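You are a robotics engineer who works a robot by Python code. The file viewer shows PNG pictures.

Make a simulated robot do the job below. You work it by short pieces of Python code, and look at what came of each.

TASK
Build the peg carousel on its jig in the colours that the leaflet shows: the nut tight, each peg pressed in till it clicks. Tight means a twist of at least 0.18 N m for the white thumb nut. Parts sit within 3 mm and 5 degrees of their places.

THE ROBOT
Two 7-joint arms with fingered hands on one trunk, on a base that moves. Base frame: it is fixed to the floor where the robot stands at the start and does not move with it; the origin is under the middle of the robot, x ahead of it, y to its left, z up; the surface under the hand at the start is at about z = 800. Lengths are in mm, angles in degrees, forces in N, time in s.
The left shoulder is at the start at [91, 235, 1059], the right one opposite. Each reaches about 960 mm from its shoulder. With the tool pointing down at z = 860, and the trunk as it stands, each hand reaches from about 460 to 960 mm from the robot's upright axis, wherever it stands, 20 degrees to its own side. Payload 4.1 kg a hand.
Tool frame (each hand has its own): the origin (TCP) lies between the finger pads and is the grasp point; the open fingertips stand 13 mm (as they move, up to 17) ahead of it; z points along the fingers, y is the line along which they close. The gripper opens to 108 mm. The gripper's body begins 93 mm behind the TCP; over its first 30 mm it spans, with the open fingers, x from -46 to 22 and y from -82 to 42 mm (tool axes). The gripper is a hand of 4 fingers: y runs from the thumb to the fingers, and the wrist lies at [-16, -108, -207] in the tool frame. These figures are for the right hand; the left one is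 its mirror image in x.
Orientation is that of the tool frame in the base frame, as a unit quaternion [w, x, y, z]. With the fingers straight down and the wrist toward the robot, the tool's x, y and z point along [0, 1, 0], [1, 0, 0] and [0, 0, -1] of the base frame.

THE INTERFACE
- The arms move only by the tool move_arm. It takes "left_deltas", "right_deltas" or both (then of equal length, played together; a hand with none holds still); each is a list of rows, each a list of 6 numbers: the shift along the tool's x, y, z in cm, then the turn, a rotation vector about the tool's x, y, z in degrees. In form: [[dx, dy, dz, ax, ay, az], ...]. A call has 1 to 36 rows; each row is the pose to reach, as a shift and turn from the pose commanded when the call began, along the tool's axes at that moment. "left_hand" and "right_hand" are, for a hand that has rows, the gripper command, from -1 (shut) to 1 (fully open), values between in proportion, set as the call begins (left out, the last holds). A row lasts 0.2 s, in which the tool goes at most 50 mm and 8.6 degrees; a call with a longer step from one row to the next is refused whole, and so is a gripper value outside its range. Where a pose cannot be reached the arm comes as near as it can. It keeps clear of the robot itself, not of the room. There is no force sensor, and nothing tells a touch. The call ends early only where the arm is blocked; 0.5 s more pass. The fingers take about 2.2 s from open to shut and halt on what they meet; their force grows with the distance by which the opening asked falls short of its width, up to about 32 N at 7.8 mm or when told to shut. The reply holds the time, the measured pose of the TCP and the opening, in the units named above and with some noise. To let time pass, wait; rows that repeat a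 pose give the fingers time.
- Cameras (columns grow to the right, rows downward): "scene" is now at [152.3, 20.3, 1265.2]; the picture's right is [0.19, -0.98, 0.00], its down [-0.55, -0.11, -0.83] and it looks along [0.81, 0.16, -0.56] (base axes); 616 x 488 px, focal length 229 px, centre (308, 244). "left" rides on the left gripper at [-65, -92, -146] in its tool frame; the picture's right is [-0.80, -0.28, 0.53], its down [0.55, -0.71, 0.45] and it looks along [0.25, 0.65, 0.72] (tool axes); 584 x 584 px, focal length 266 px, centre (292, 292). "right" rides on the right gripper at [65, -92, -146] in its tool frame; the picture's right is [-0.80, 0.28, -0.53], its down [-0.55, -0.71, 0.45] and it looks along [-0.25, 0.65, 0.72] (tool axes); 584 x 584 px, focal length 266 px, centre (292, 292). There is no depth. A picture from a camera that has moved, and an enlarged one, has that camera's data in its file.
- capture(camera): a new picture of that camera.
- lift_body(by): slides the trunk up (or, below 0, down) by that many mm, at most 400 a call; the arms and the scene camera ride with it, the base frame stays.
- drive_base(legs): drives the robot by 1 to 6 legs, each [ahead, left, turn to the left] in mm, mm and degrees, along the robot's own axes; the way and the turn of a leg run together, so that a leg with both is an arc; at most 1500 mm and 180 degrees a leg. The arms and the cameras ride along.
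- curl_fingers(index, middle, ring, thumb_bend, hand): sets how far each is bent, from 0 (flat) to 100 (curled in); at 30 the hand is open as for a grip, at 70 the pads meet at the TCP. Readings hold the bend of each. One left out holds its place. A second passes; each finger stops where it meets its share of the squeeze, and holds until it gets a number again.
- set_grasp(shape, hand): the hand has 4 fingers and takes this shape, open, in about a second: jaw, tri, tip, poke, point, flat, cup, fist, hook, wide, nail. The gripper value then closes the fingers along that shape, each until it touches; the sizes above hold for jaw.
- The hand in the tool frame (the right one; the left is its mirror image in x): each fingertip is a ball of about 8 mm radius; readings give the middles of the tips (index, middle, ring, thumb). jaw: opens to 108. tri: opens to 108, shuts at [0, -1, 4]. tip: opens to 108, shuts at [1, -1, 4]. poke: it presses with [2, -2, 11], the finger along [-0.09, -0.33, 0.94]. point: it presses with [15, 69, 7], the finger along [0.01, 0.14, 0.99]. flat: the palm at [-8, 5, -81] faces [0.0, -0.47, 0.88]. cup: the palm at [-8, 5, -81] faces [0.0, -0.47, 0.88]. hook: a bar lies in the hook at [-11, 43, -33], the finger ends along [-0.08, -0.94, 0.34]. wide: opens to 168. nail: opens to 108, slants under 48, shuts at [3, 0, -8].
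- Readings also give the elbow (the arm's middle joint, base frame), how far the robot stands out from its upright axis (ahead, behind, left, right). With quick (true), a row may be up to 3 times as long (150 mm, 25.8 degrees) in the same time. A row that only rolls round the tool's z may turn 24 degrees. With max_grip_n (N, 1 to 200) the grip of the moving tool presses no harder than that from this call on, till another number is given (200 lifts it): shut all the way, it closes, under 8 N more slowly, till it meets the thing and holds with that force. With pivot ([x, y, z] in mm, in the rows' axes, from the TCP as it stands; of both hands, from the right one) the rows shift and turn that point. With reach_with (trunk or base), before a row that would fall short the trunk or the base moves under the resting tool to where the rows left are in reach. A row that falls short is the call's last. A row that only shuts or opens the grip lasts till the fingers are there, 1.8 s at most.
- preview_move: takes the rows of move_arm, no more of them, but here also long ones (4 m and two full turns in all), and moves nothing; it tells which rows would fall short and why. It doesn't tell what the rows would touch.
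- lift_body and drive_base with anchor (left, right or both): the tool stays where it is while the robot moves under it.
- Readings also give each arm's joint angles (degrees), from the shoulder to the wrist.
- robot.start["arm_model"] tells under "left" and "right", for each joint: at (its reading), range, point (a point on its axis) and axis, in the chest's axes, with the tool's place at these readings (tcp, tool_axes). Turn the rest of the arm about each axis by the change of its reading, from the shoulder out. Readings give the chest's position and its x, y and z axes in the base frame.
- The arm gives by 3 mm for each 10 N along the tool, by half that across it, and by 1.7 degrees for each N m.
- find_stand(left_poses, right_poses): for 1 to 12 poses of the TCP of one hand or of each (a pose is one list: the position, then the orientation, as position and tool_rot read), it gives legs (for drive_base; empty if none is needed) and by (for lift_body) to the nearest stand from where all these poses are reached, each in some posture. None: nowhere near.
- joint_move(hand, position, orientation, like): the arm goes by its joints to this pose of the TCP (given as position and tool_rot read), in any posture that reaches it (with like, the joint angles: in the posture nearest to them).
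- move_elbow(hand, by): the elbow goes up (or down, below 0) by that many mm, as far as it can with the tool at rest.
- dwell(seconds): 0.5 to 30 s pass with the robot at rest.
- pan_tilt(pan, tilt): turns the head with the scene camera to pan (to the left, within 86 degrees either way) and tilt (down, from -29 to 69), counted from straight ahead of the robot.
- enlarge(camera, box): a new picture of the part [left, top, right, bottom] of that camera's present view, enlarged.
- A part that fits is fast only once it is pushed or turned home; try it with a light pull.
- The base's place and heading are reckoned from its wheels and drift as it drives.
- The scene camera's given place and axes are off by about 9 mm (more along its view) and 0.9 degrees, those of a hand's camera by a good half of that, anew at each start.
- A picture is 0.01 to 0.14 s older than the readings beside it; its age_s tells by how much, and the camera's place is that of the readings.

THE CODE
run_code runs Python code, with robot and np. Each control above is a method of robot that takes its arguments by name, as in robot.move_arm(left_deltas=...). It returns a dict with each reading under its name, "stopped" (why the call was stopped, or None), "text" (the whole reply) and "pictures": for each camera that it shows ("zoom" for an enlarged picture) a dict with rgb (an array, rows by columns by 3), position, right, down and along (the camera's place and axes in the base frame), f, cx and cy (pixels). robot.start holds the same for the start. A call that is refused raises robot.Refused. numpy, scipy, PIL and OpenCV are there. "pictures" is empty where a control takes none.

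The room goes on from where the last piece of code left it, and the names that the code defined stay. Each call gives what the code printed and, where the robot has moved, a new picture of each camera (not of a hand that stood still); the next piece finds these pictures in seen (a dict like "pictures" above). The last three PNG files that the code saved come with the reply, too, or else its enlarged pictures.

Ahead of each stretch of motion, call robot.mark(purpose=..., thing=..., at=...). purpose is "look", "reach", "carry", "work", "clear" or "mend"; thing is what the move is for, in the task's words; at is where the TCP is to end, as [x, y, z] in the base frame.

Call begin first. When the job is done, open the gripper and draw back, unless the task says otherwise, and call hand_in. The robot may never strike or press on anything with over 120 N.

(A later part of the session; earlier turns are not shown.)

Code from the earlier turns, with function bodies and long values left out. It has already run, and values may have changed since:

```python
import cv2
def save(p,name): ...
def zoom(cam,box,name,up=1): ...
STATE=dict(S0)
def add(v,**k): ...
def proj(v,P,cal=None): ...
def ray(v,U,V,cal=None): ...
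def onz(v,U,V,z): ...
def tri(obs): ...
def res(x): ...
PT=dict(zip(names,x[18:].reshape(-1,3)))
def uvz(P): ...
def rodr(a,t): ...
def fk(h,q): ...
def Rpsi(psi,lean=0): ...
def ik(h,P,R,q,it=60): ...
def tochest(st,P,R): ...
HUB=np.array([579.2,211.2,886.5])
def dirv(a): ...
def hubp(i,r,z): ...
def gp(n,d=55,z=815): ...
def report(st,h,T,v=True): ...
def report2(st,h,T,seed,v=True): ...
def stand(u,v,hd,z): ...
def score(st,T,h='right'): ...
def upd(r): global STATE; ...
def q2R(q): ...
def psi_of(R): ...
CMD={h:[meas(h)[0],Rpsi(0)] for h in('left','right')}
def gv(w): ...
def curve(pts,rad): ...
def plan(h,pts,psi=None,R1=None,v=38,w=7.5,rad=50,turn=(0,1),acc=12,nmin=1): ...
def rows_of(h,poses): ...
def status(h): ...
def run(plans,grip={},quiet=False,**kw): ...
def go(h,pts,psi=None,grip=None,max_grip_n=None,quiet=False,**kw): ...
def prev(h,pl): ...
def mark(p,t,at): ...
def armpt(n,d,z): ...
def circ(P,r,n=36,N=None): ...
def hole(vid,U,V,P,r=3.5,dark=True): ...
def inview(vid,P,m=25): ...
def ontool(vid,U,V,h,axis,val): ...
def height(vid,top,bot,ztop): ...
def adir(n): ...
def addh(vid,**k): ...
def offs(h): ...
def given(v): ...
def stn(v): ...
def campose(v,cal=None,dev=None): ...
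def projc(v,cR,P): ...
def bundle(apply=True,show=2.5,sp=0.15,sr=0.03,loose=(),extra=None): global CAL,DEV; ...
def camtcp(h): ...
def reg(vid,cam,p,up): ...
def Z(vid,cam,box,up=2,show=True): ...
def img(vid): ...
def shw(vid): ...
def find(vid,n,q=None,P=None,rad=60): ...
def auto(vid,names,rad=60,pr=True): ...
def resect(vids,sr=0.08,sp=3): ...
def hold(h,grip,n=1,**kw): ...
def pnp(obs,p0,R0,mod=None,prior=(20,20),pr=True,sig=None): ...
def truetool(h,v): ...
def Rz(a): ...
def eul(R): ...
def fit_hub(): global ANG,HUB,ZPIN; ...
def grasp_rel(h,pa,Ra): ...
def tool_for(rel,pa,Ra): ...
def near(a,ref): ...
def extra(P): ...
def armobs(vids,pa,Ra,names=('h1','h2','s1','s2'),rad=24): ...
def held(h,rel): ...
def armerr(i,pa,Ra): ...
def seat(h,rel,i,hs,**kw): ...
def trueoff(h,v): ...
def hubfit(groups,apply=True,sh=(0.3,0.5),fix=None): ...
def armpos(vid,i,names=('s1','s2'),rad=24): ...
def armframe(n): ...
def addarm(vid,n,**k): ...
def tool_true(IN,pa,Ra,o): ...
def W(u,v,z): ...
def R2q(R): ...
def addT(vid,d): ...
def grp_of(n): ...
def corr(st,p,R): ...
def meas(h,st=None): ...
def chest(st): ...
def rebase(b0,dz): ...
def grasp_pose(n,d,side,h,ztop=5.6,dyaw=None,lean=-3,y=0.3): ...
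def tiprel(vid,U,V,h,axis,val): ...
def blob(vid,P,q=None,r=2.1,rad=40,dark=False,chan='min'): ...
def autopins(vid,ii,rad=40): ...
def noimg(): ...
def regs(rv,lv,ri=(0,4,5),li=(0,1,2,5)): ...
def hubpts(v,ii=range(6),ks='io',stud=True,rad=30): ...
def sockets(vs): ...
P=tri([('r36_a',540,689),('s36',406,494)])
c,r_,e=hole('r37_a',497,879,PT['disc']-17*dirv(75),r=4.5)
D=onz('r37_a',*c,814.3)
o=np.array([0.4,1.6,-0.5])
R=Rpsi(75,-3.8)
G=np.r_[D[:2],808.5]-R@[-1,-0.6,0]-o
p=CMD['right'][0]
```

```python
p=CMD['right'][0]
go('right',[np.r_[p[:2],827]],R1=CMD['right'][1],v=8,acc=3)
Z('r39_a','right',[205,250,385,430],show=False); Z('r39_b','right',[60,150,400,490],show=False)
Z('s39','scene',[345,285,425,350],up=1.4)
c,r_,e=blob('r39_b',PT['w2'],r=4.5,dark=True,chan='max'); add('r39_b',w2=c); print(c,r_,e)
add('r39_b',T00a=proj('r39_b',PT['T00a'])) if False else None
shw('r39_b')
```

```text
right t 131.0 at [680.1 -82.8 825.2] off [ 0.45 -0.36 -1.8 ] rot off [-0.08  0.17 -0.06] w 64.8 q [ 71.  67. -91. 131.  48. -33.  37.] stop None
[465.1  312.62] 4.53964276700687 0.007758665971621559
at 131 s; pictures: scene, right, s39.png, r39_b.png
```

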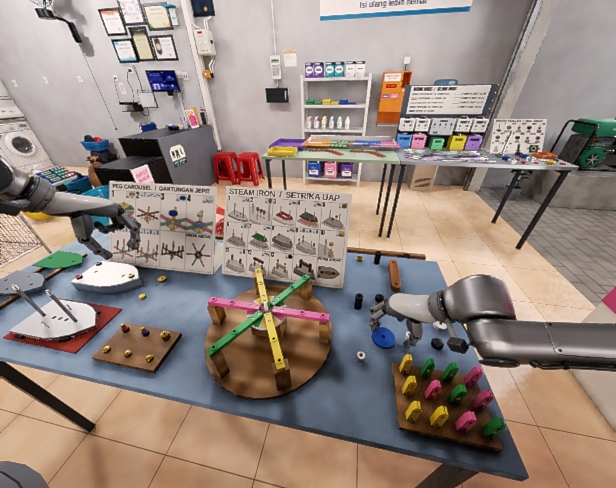

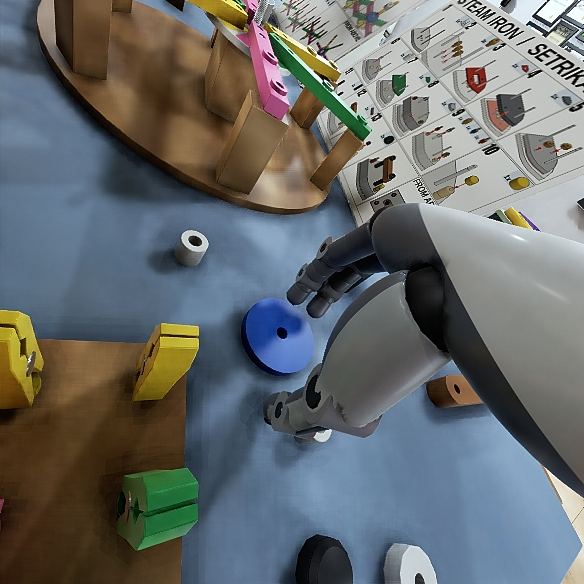

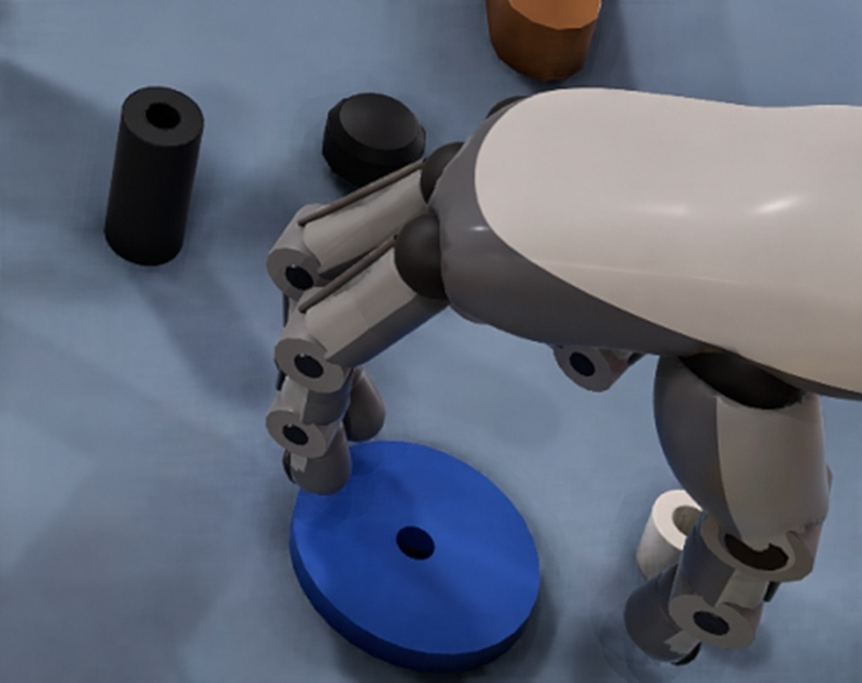

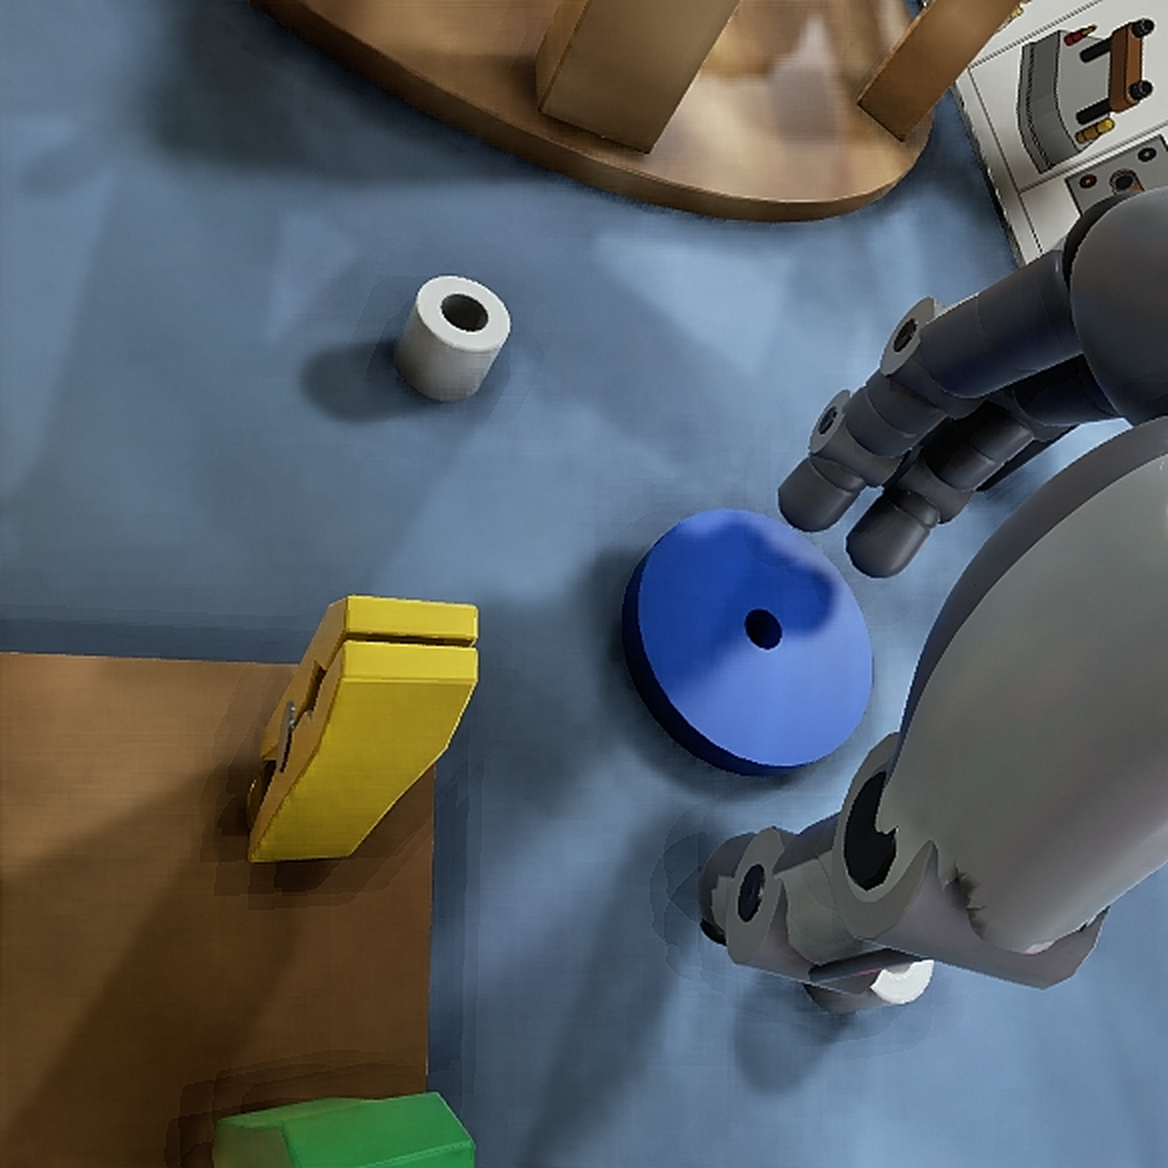

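```python
add('r39_b',T00a=(346,636),T00b=(476,643)); resect(['r39_b'],sp=1.5); o=trueoff('right','r39_b'); print(o)
add('s39',k1=(163,116)); resect(['s39'],sr=0.03,sp=1.5)
c,r_,e=hole('r39_b',763,629,np.array([683,-68,814.3]),r=4.5); D=onz('r39_b',*c,814.3); print(D,r_,e,tri([('r39_b',*c),('s39',415,543)]))
p,R=truetool('right','r39_b')
for a,b in [((812,497),(322,465)),((742,878),(660,625))]:
    P=tri([('r39_b',*a),('s39',*b)]); print(P,R.T@(P-p))
R=Rpsi(75,-3.8); G=np.r_[D[:2],809.3]-R@[-1,-0.8,0]-o
go('right',[np.r_[G[:2],825],G],75,R1=R,v=6,acc=2,rad=3); print(STATE['right_fingertips'])
Z('r40_a','right',[205,250,385,430])
Z('s40','scene',[345,295,425,360],up=1.4)
```

```text
dev [ 0.43  2.06 -0.58  0.08  0.06  0.05] rms px 2.290873553519934 n 3
[ 0.67  1.96 -2.36]
dev [-0.04  2.06  0.17  0.01 -0.    0.01] rms px 0.08943527109902091 n 1
[679.95 -67.21 814.3 ] 4.527101786808452 0.011436515510465872 [679.83 -67.41 814.72]
[680.31 -42.39 831.02] [ 9.9  37.12 -3.93]
[ 670.53 -121.58  829.21] [ -1.16 -41.85  -7.32]
right t 133.0 at [679.3 -68.2 815.3] off [ 0.78 -0.06  3.59] rot off [-0.66  0.13 -0.18] w 64.9 q [ 70.  63. -91. 130.  46. -35.  38.] stop None
[[10.3, 40.1, 3.9], [-8.9, 40.0, 5.3], [-27.3, -7.6, -60.2], [-3.9, -41.2, 3.1]]
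at 133 s; pictures: scene, right, r40_a.png, s40.png
```

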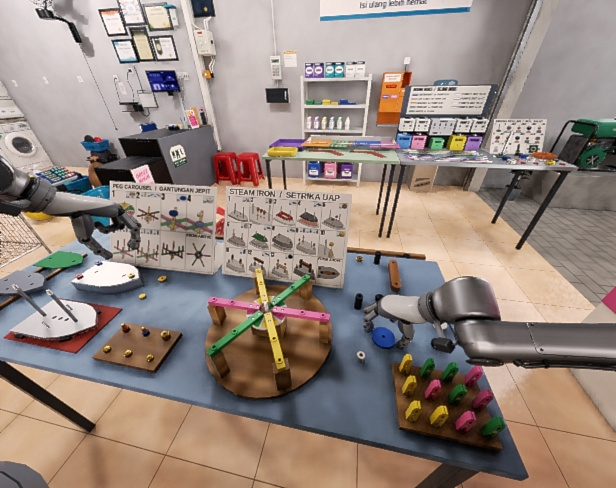

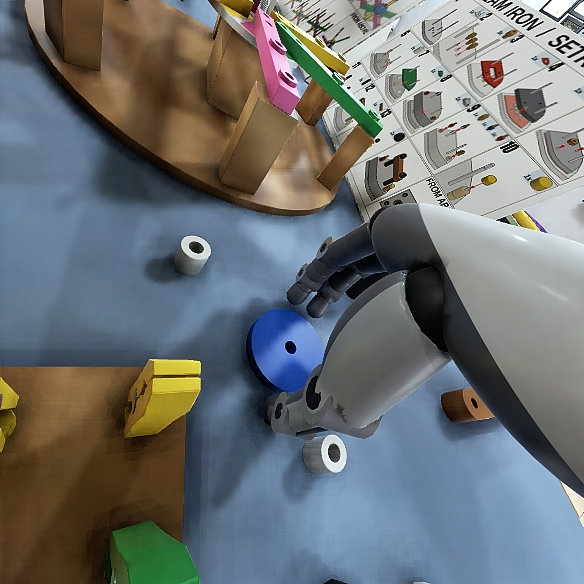

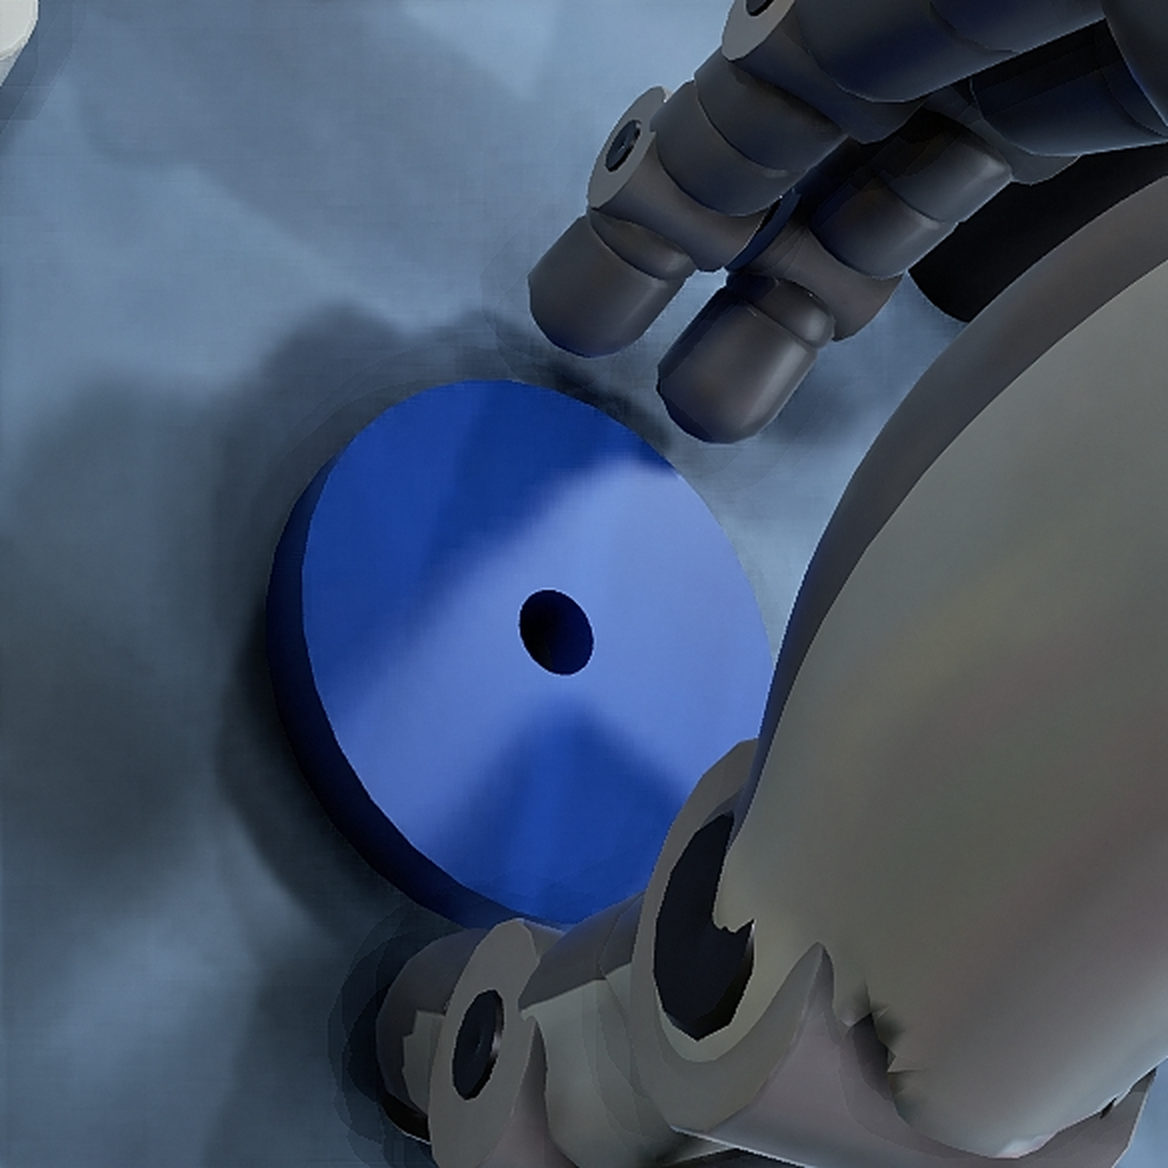

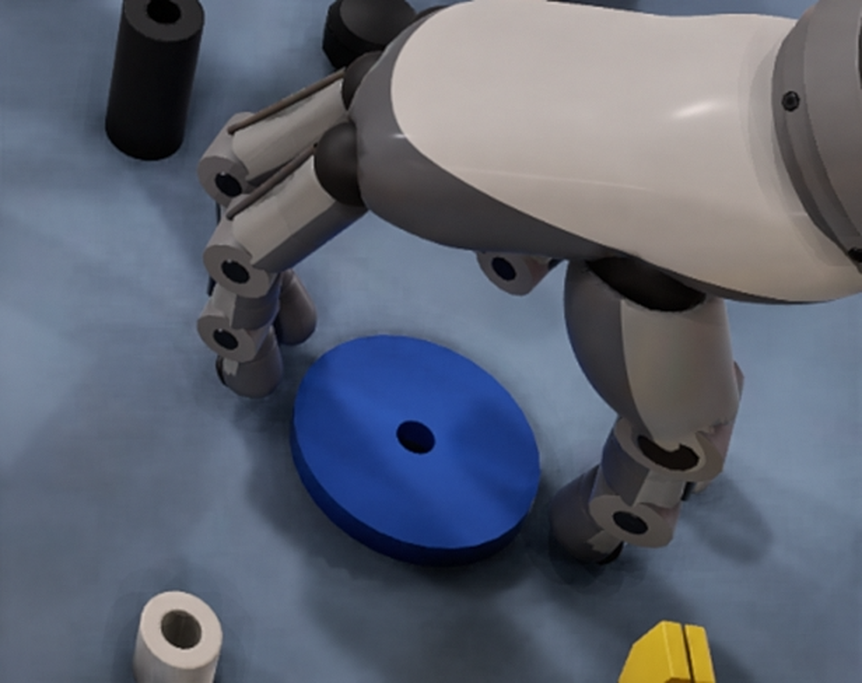

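```python
PT['disc']=np.r_[D[:2],814.3]
Z('r40_b','right',[100,220,370,490],show=False)
for n in('w1','w2','disc'):
    c,r_,e=blob('r40_b',PT[n],r=4.5,dark=True,chan='max'); add('r40_b',**{n:c}); print(n,r_,e)
resect(['r40_b'],sp=1.5,sr=0.15); print(trueoff('right','r40_b'),truetool('right','r40_b')[0])
add('s40',disc=(415,437),w2=(180,628)); resect(['s40'],sr=0.03,sp=1.5)
for nm,a,b in [('index',(596,290),(250,366)),('middle',(722,378),(288,312)),('thumb',(462,1015),(588,521))]:
    P=tri([('r40_a',*a),('s40',*b)]); print(nm,P,proj('r40_a',P),proj('s40',P))
Z('s40t','scene',[385,325,415,352],up=1.4)
Z('r40t','right',[250,375,310,435],up=1.4)
```

```text
w1 4.6148501448551755 0.009408256255808212
w2 4.5931162882097984 0.00581473782059061
disc 4.566981800457513 0.006679992168885263
dev [-0.4   2.07 -0.09 -0.06 -0.01  0.08] rms px 0.9852225439553974 n 3
[0.3  1.98 3.42] [678.82 -66.15 815.14]
dev [ 1.51  1.23 -0.5   0.01 -0.    0.01] rms px 0.6999866068916734 n 2
index [680.06 -26.53 819.38] [593.48 290.23] [250.18 364.78]
middle [698.27 -31.95 820.19] [724.18 377.95] [287.76 313.02]
thumb [ 669.   -107.64  820.81] [ 465.54 1013.82] [588.2  522.45]
at 133 s; pictures: s40t.png, r40t.png
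```

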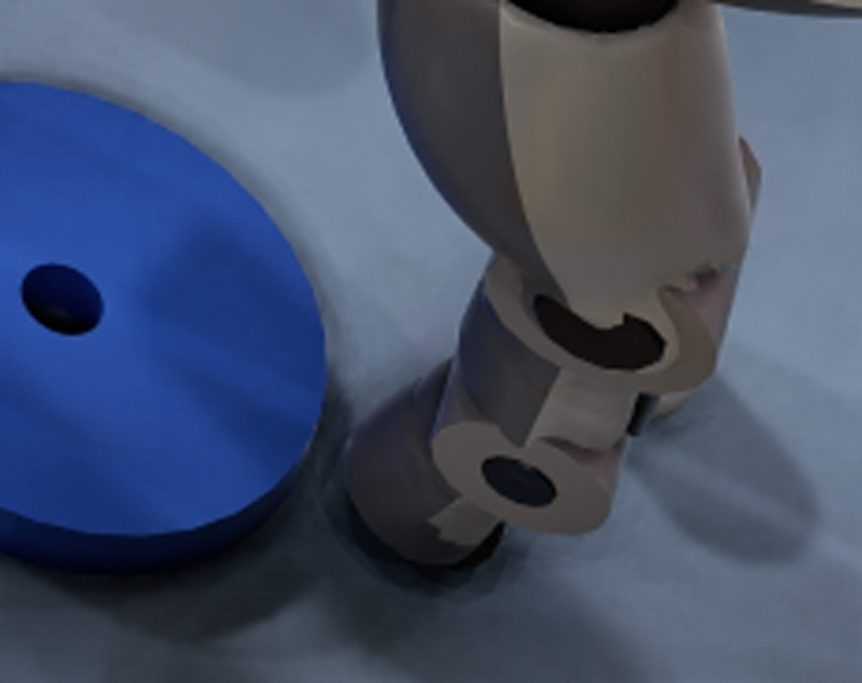

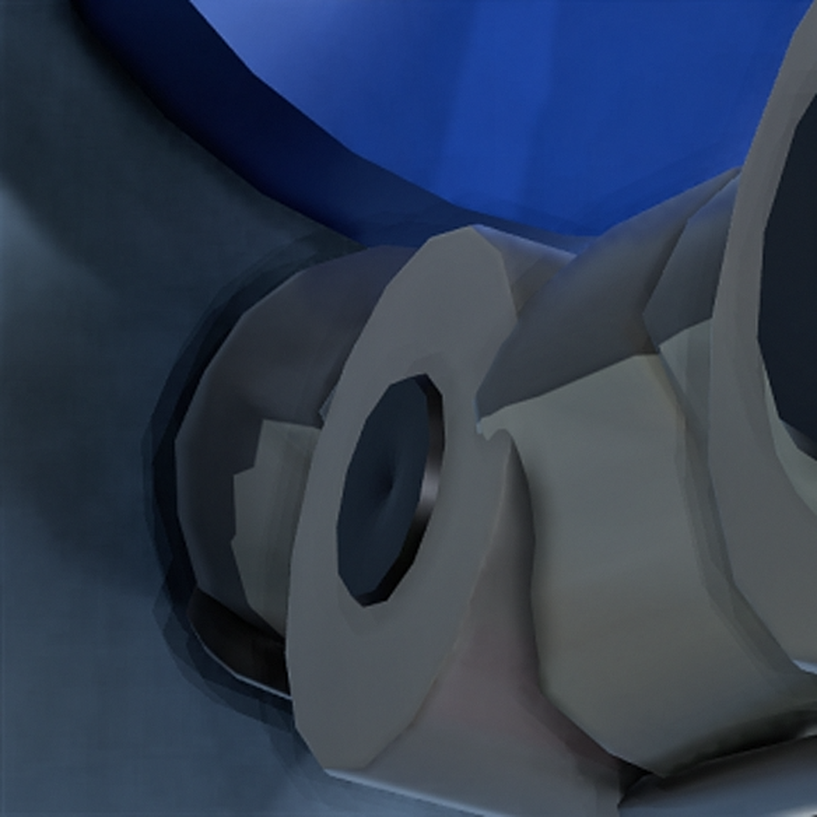

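```python
R=Rpsi(75,-1.6); p=CMD['right'][0]
go('right',[p+[0.8,-0.6,0]],75,R1=R,nmin=3)
hold('right',gv(54),n=3,max_grip_n=8)
Z('r41_a','right',[205,250,385,430],up=1.4)
Z('s41','scene',[355,308,415,358],up=1.4)
```

```text
right t 133.9 at [678.5 -68.1 812.4] off [-0.82  0.64  0.69] rot off [-0.57 -0.06 -0.18] w 63.3 q [ 72.  63. -92. 130.  49. -36.  38.] stop None
right t 135.4 at [678.9 -68.5 812.8] off [-0.42  0.24  1.09] rot off [-0.45 -0.07 -0.18] w 51.4 q [ 72.  63. -91. 130.  49. -36.  38.] stop None
[[9.6, 34.3, 5.5], [-8.5, 33.6, 5.0], [-26.8, -7.2, -65.3], [-2.4, -33.7, 2.8]] [50.0, 50.0, 99.0, 51.0]
at 135 s; pictures: scene, right, r41_a.png, s41.png
```

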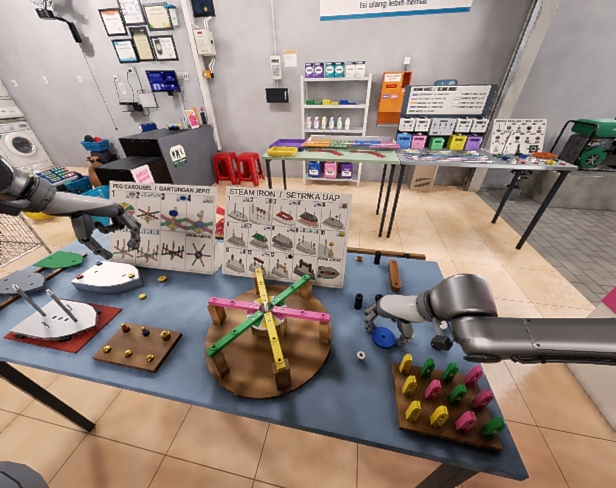

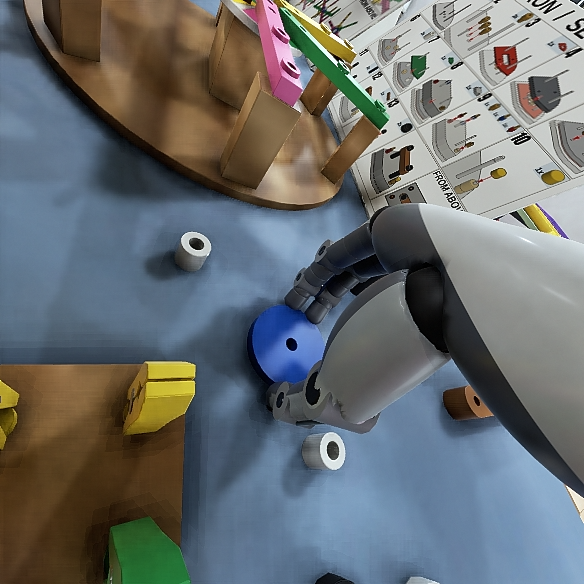

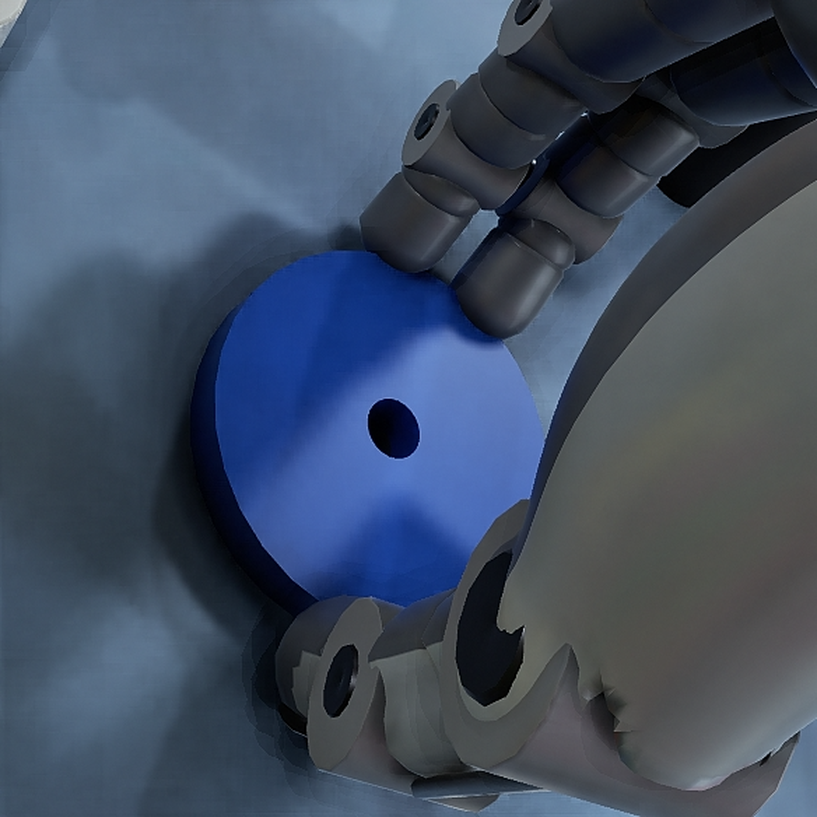

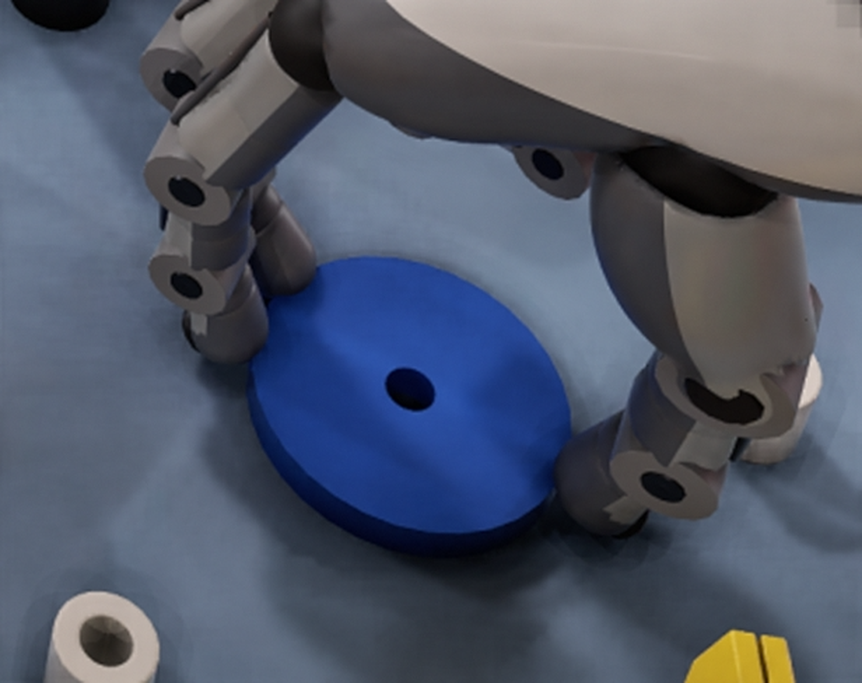

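```python
mark('carry','blue disc',np.r_[HUB[:2],904])
go('right',[CMD['right'][0]+[0,0,18]],R1=CMD['right'][1],v=6,acc=2); print(STATE['right_fingertips'],STATE['right_bend'])
Z('r42_a','right',[205,250,385,430],up=1.4)
Z('s42','scene',[355,302,415,352],up=1.4)
```

```text
right t 136.9 at [679.2 -69.7 827.2] off [-0.12 -0.96 -2.51] rot off [-0.2   0.12 -0.06] w 53.4 q [ 73.  64. -91. 131.  50. -37.  38.] stop None
[[8.5, 35.1, 5.3], [-9.4, 33.9, 3.7], [-26.5, -7.3, -62.1], [-2.4, -33.7, 2.8]] [50.0, 51.0, 96.0, 51.0]
at 137 s; pictures: scene, right, r42_a.png, s42.png
```

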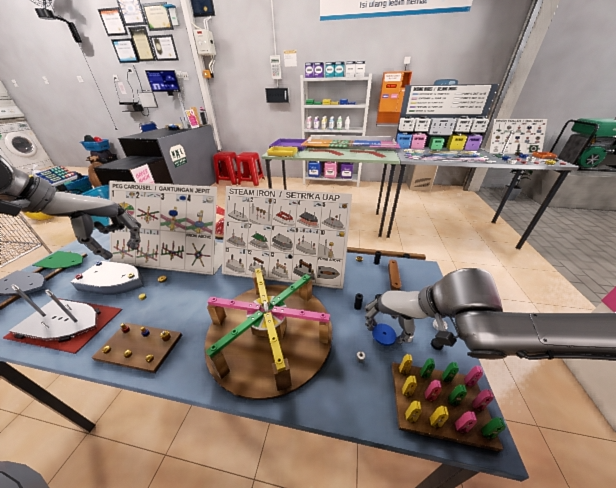

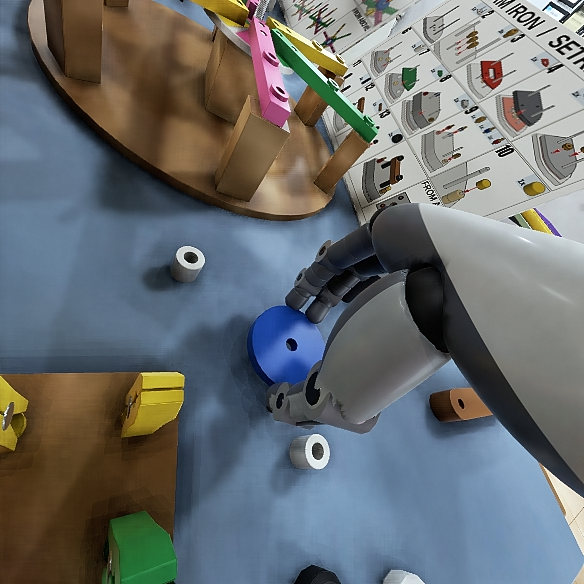

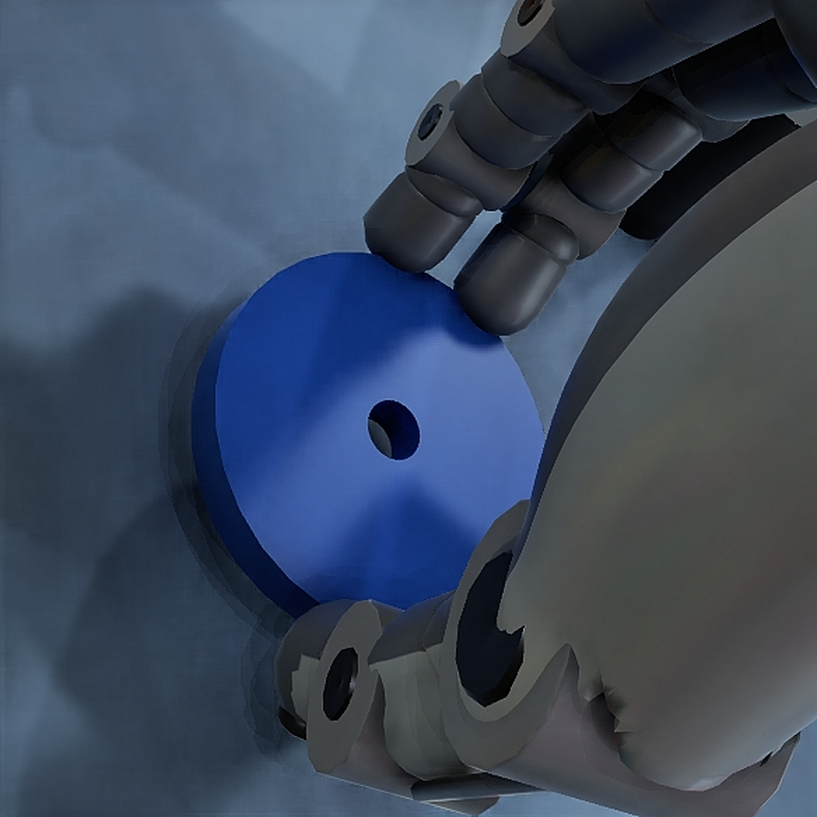

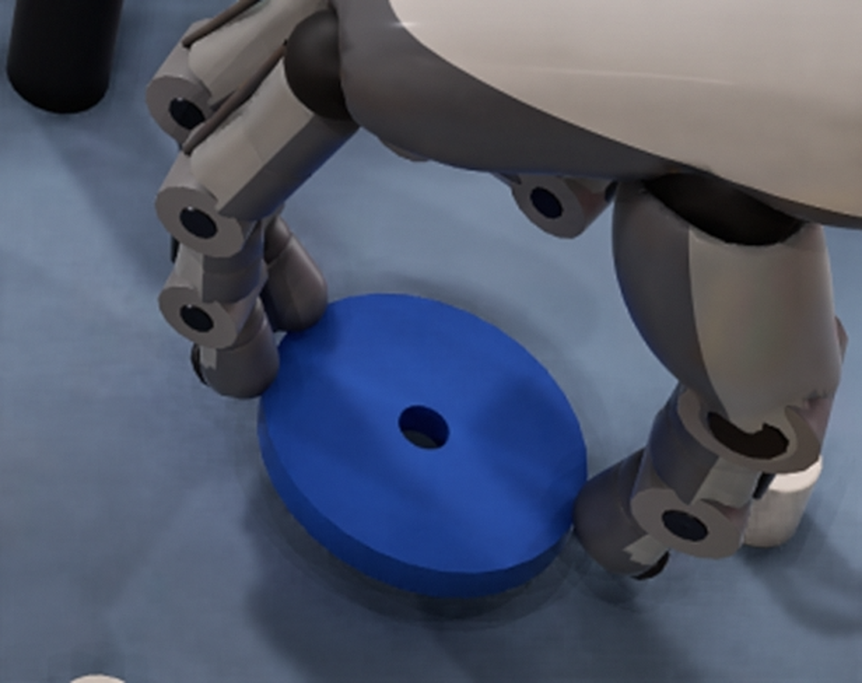

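```python
c,r_,e=hole('r42_a',393,429,np.array([680,-67,829.]),r=4.5); print(c,r_,e)
DI=ontool('r42_a',*c,'right',2,-1.0); print(DI)
o=np.array([0.4,1.8,-2.2]); tR=Rpsi(60,-1.6); tp=np.r_[HUB[:2],916.4+7.7+6]-tR@DI-o; p=CMD['right'][0]
pl=plan('right',[np.r_[p[:2],950],np.r_[tp[:2],952],tp],60,tR,turn=(0.2,0.85),rad=40,v=28,acc=6); prev('right',pl)
run({'right':pl})
Z('r43_a','right',[190,240,400,450])
Z('l43','left',[474,80,584,190])
```

```text
[394.42 430.18] 4.582664629476498 0.008214905489242641
[-1.04  0.41 -1.  ]
20 rows; every row is in reach
right fingertips at the last pose, as now bent (base frame): [[591.0, 246.0, 925.0], [606.0, 236.0, 926.0], [600.0, 190.0, 991.0], [566.0, 180.0, 925.0]]
right t 141.4 at [579.5 210.8 928.4] off [-0.84  0.7  -2.89] rot off [-0.35 -0.19  0.09] w 53.2 q [ 96.  23. -86. 117.  52. -64.  79.] stop None
at 141 s; pictures: scene, right, r43_a.png, l43.png
```

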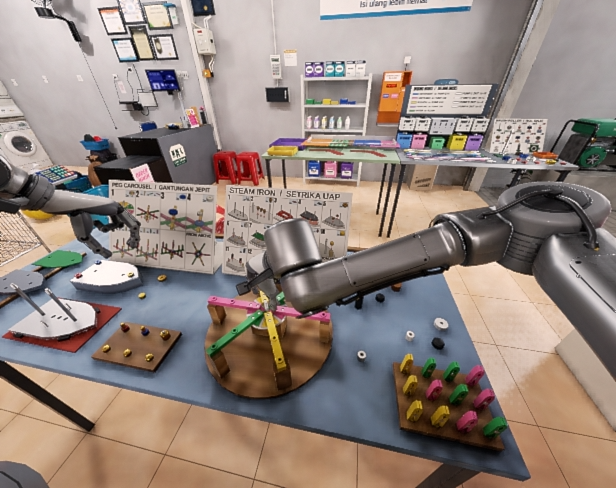

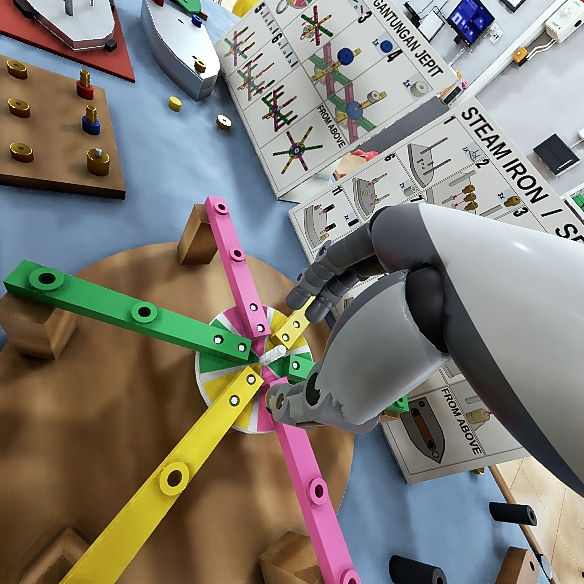

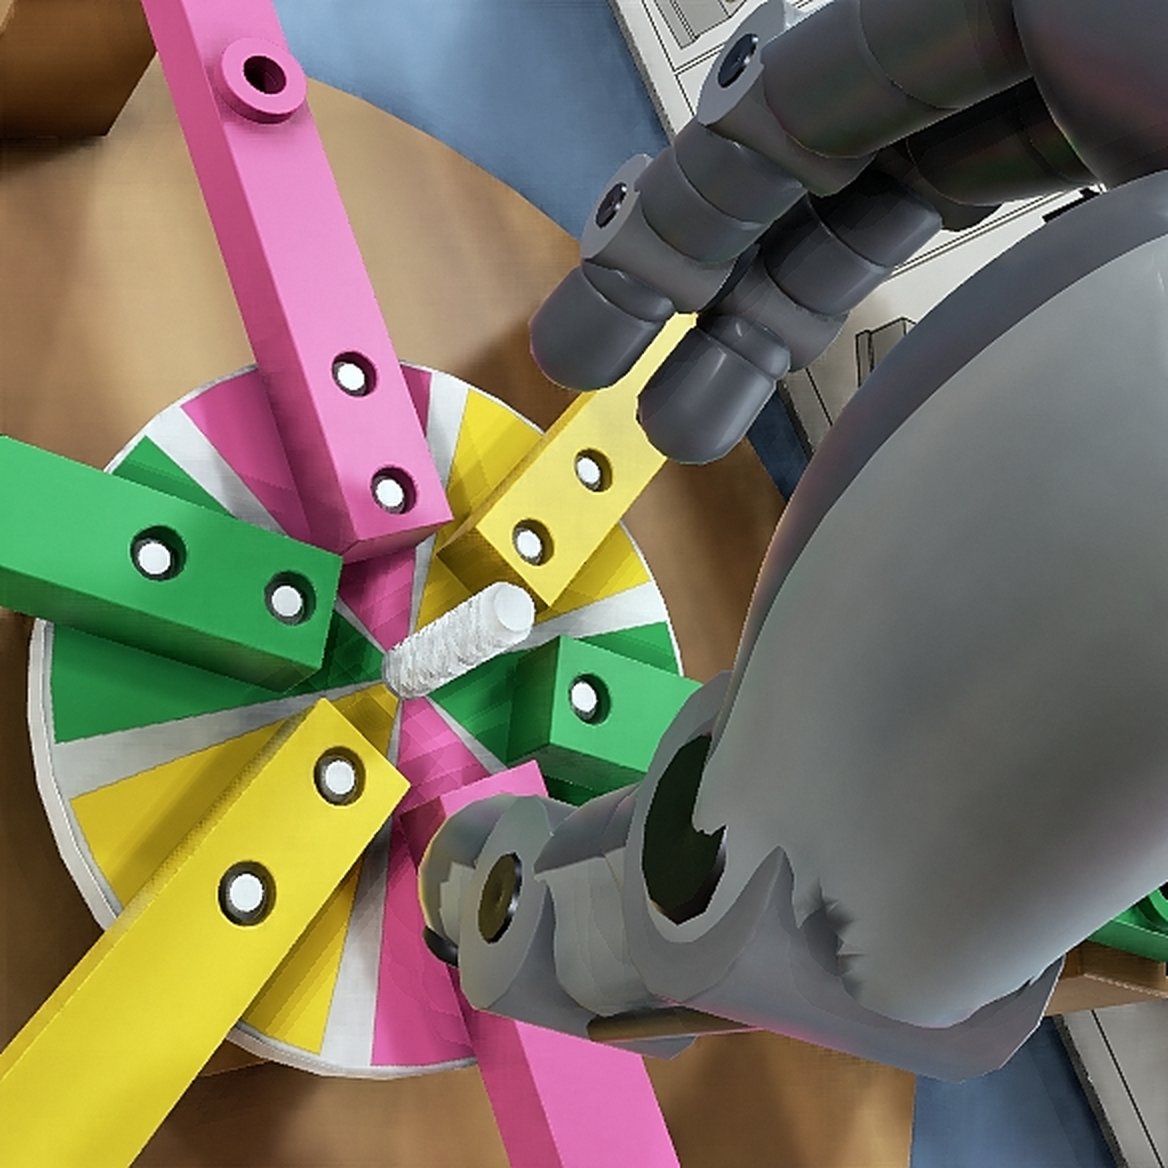

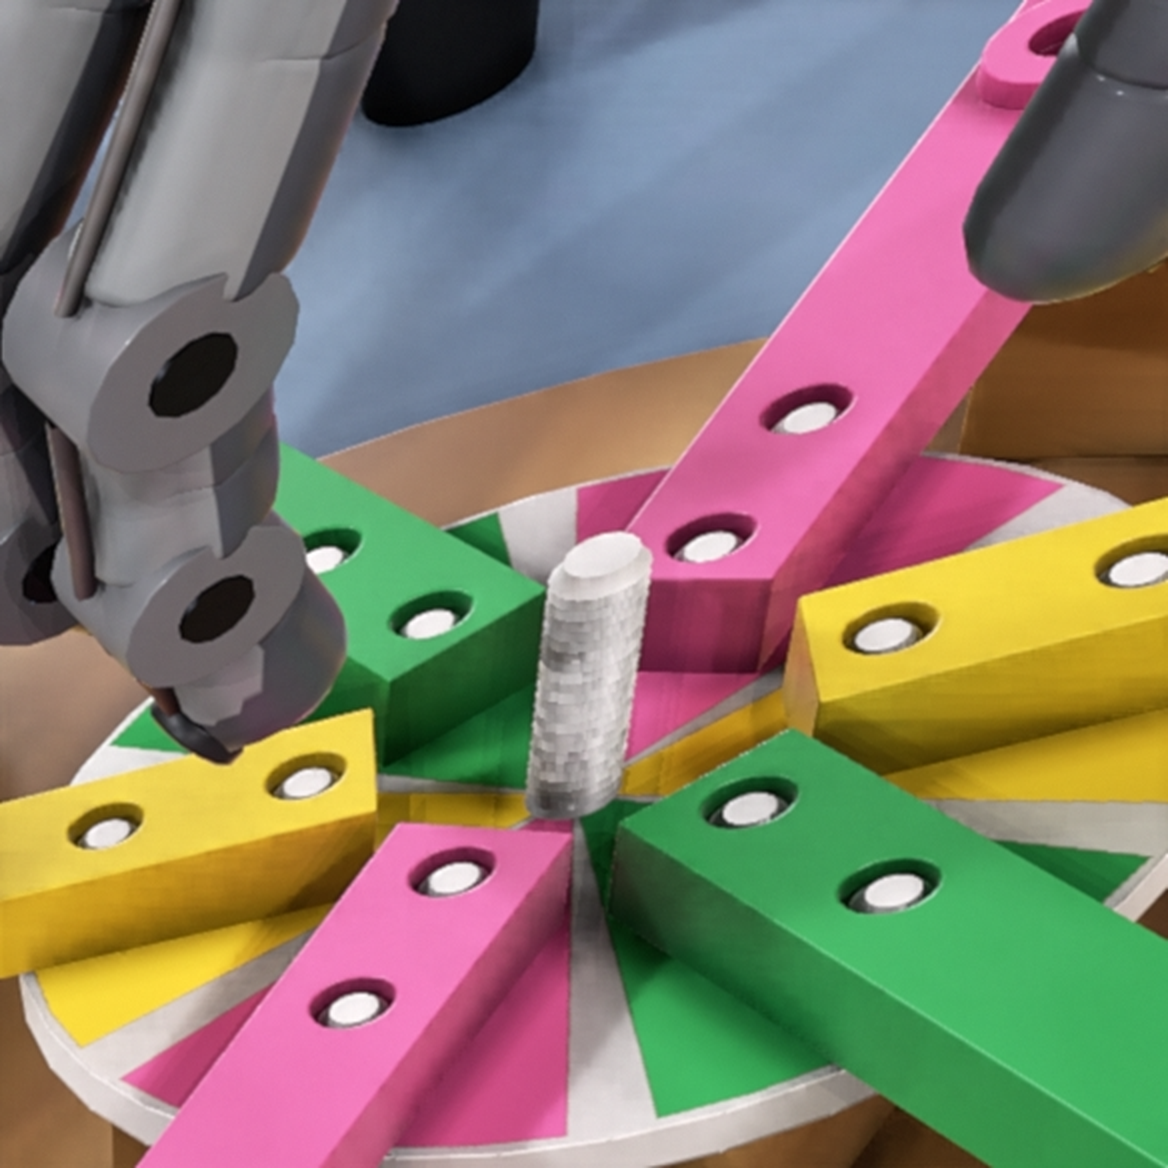

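```python
def blue(rgb):
    h=cv2.cvtColor(rgb,cv2.COLOR_RGB2HSV); m=((h[...,0]>105)&(h[...,0]<122)&(h[...,1]>170)&(h[...,2]>70)).astype(np.uint8)
    n,lab,st,ce=cv2.connectedComponentsWithStats(m); return [(ce[i].round().tolist(),int(st[i,4])) for i in range(1,n) if st[i,4]>5]
for c in('scene','right','left'):
    p=robot.capture(camera=c)['pictures'][c]; reg(c+'43',c,p,2); print(c,blue(p['rgb']))
shw('left43')
Z('s43a','scene',[190,230,530,488])
Z('r43b','right',[250,350,584,584])
```

```text
scene [([160.0, 77.0], 157), ([152.0, 72.0], 8), ([170.0, 86.0], 36), ([343.0, 101.0], 11), ([148.0, 126.0], 61), ([406.0, 138.0], 8), ([312.0, 162.0], 8), ([313.0, 165.0], 20), ([173.0, 211.0], 11)]
right [([471.0, 18.0], 687), ([197.0, 18.0], 7), ([386.0, 46.0], 87), ([346.0, 55.0], 139), ([95.0, 126.0], 15)]
left [([202.0, 61.0], 9), ([93.0, 109.0], 66), ([399.0, 167.0], 246), ([171.0, 514.0], 8)]
at 141 s; pictures: left43.png, s43a.png, r43b.png
```

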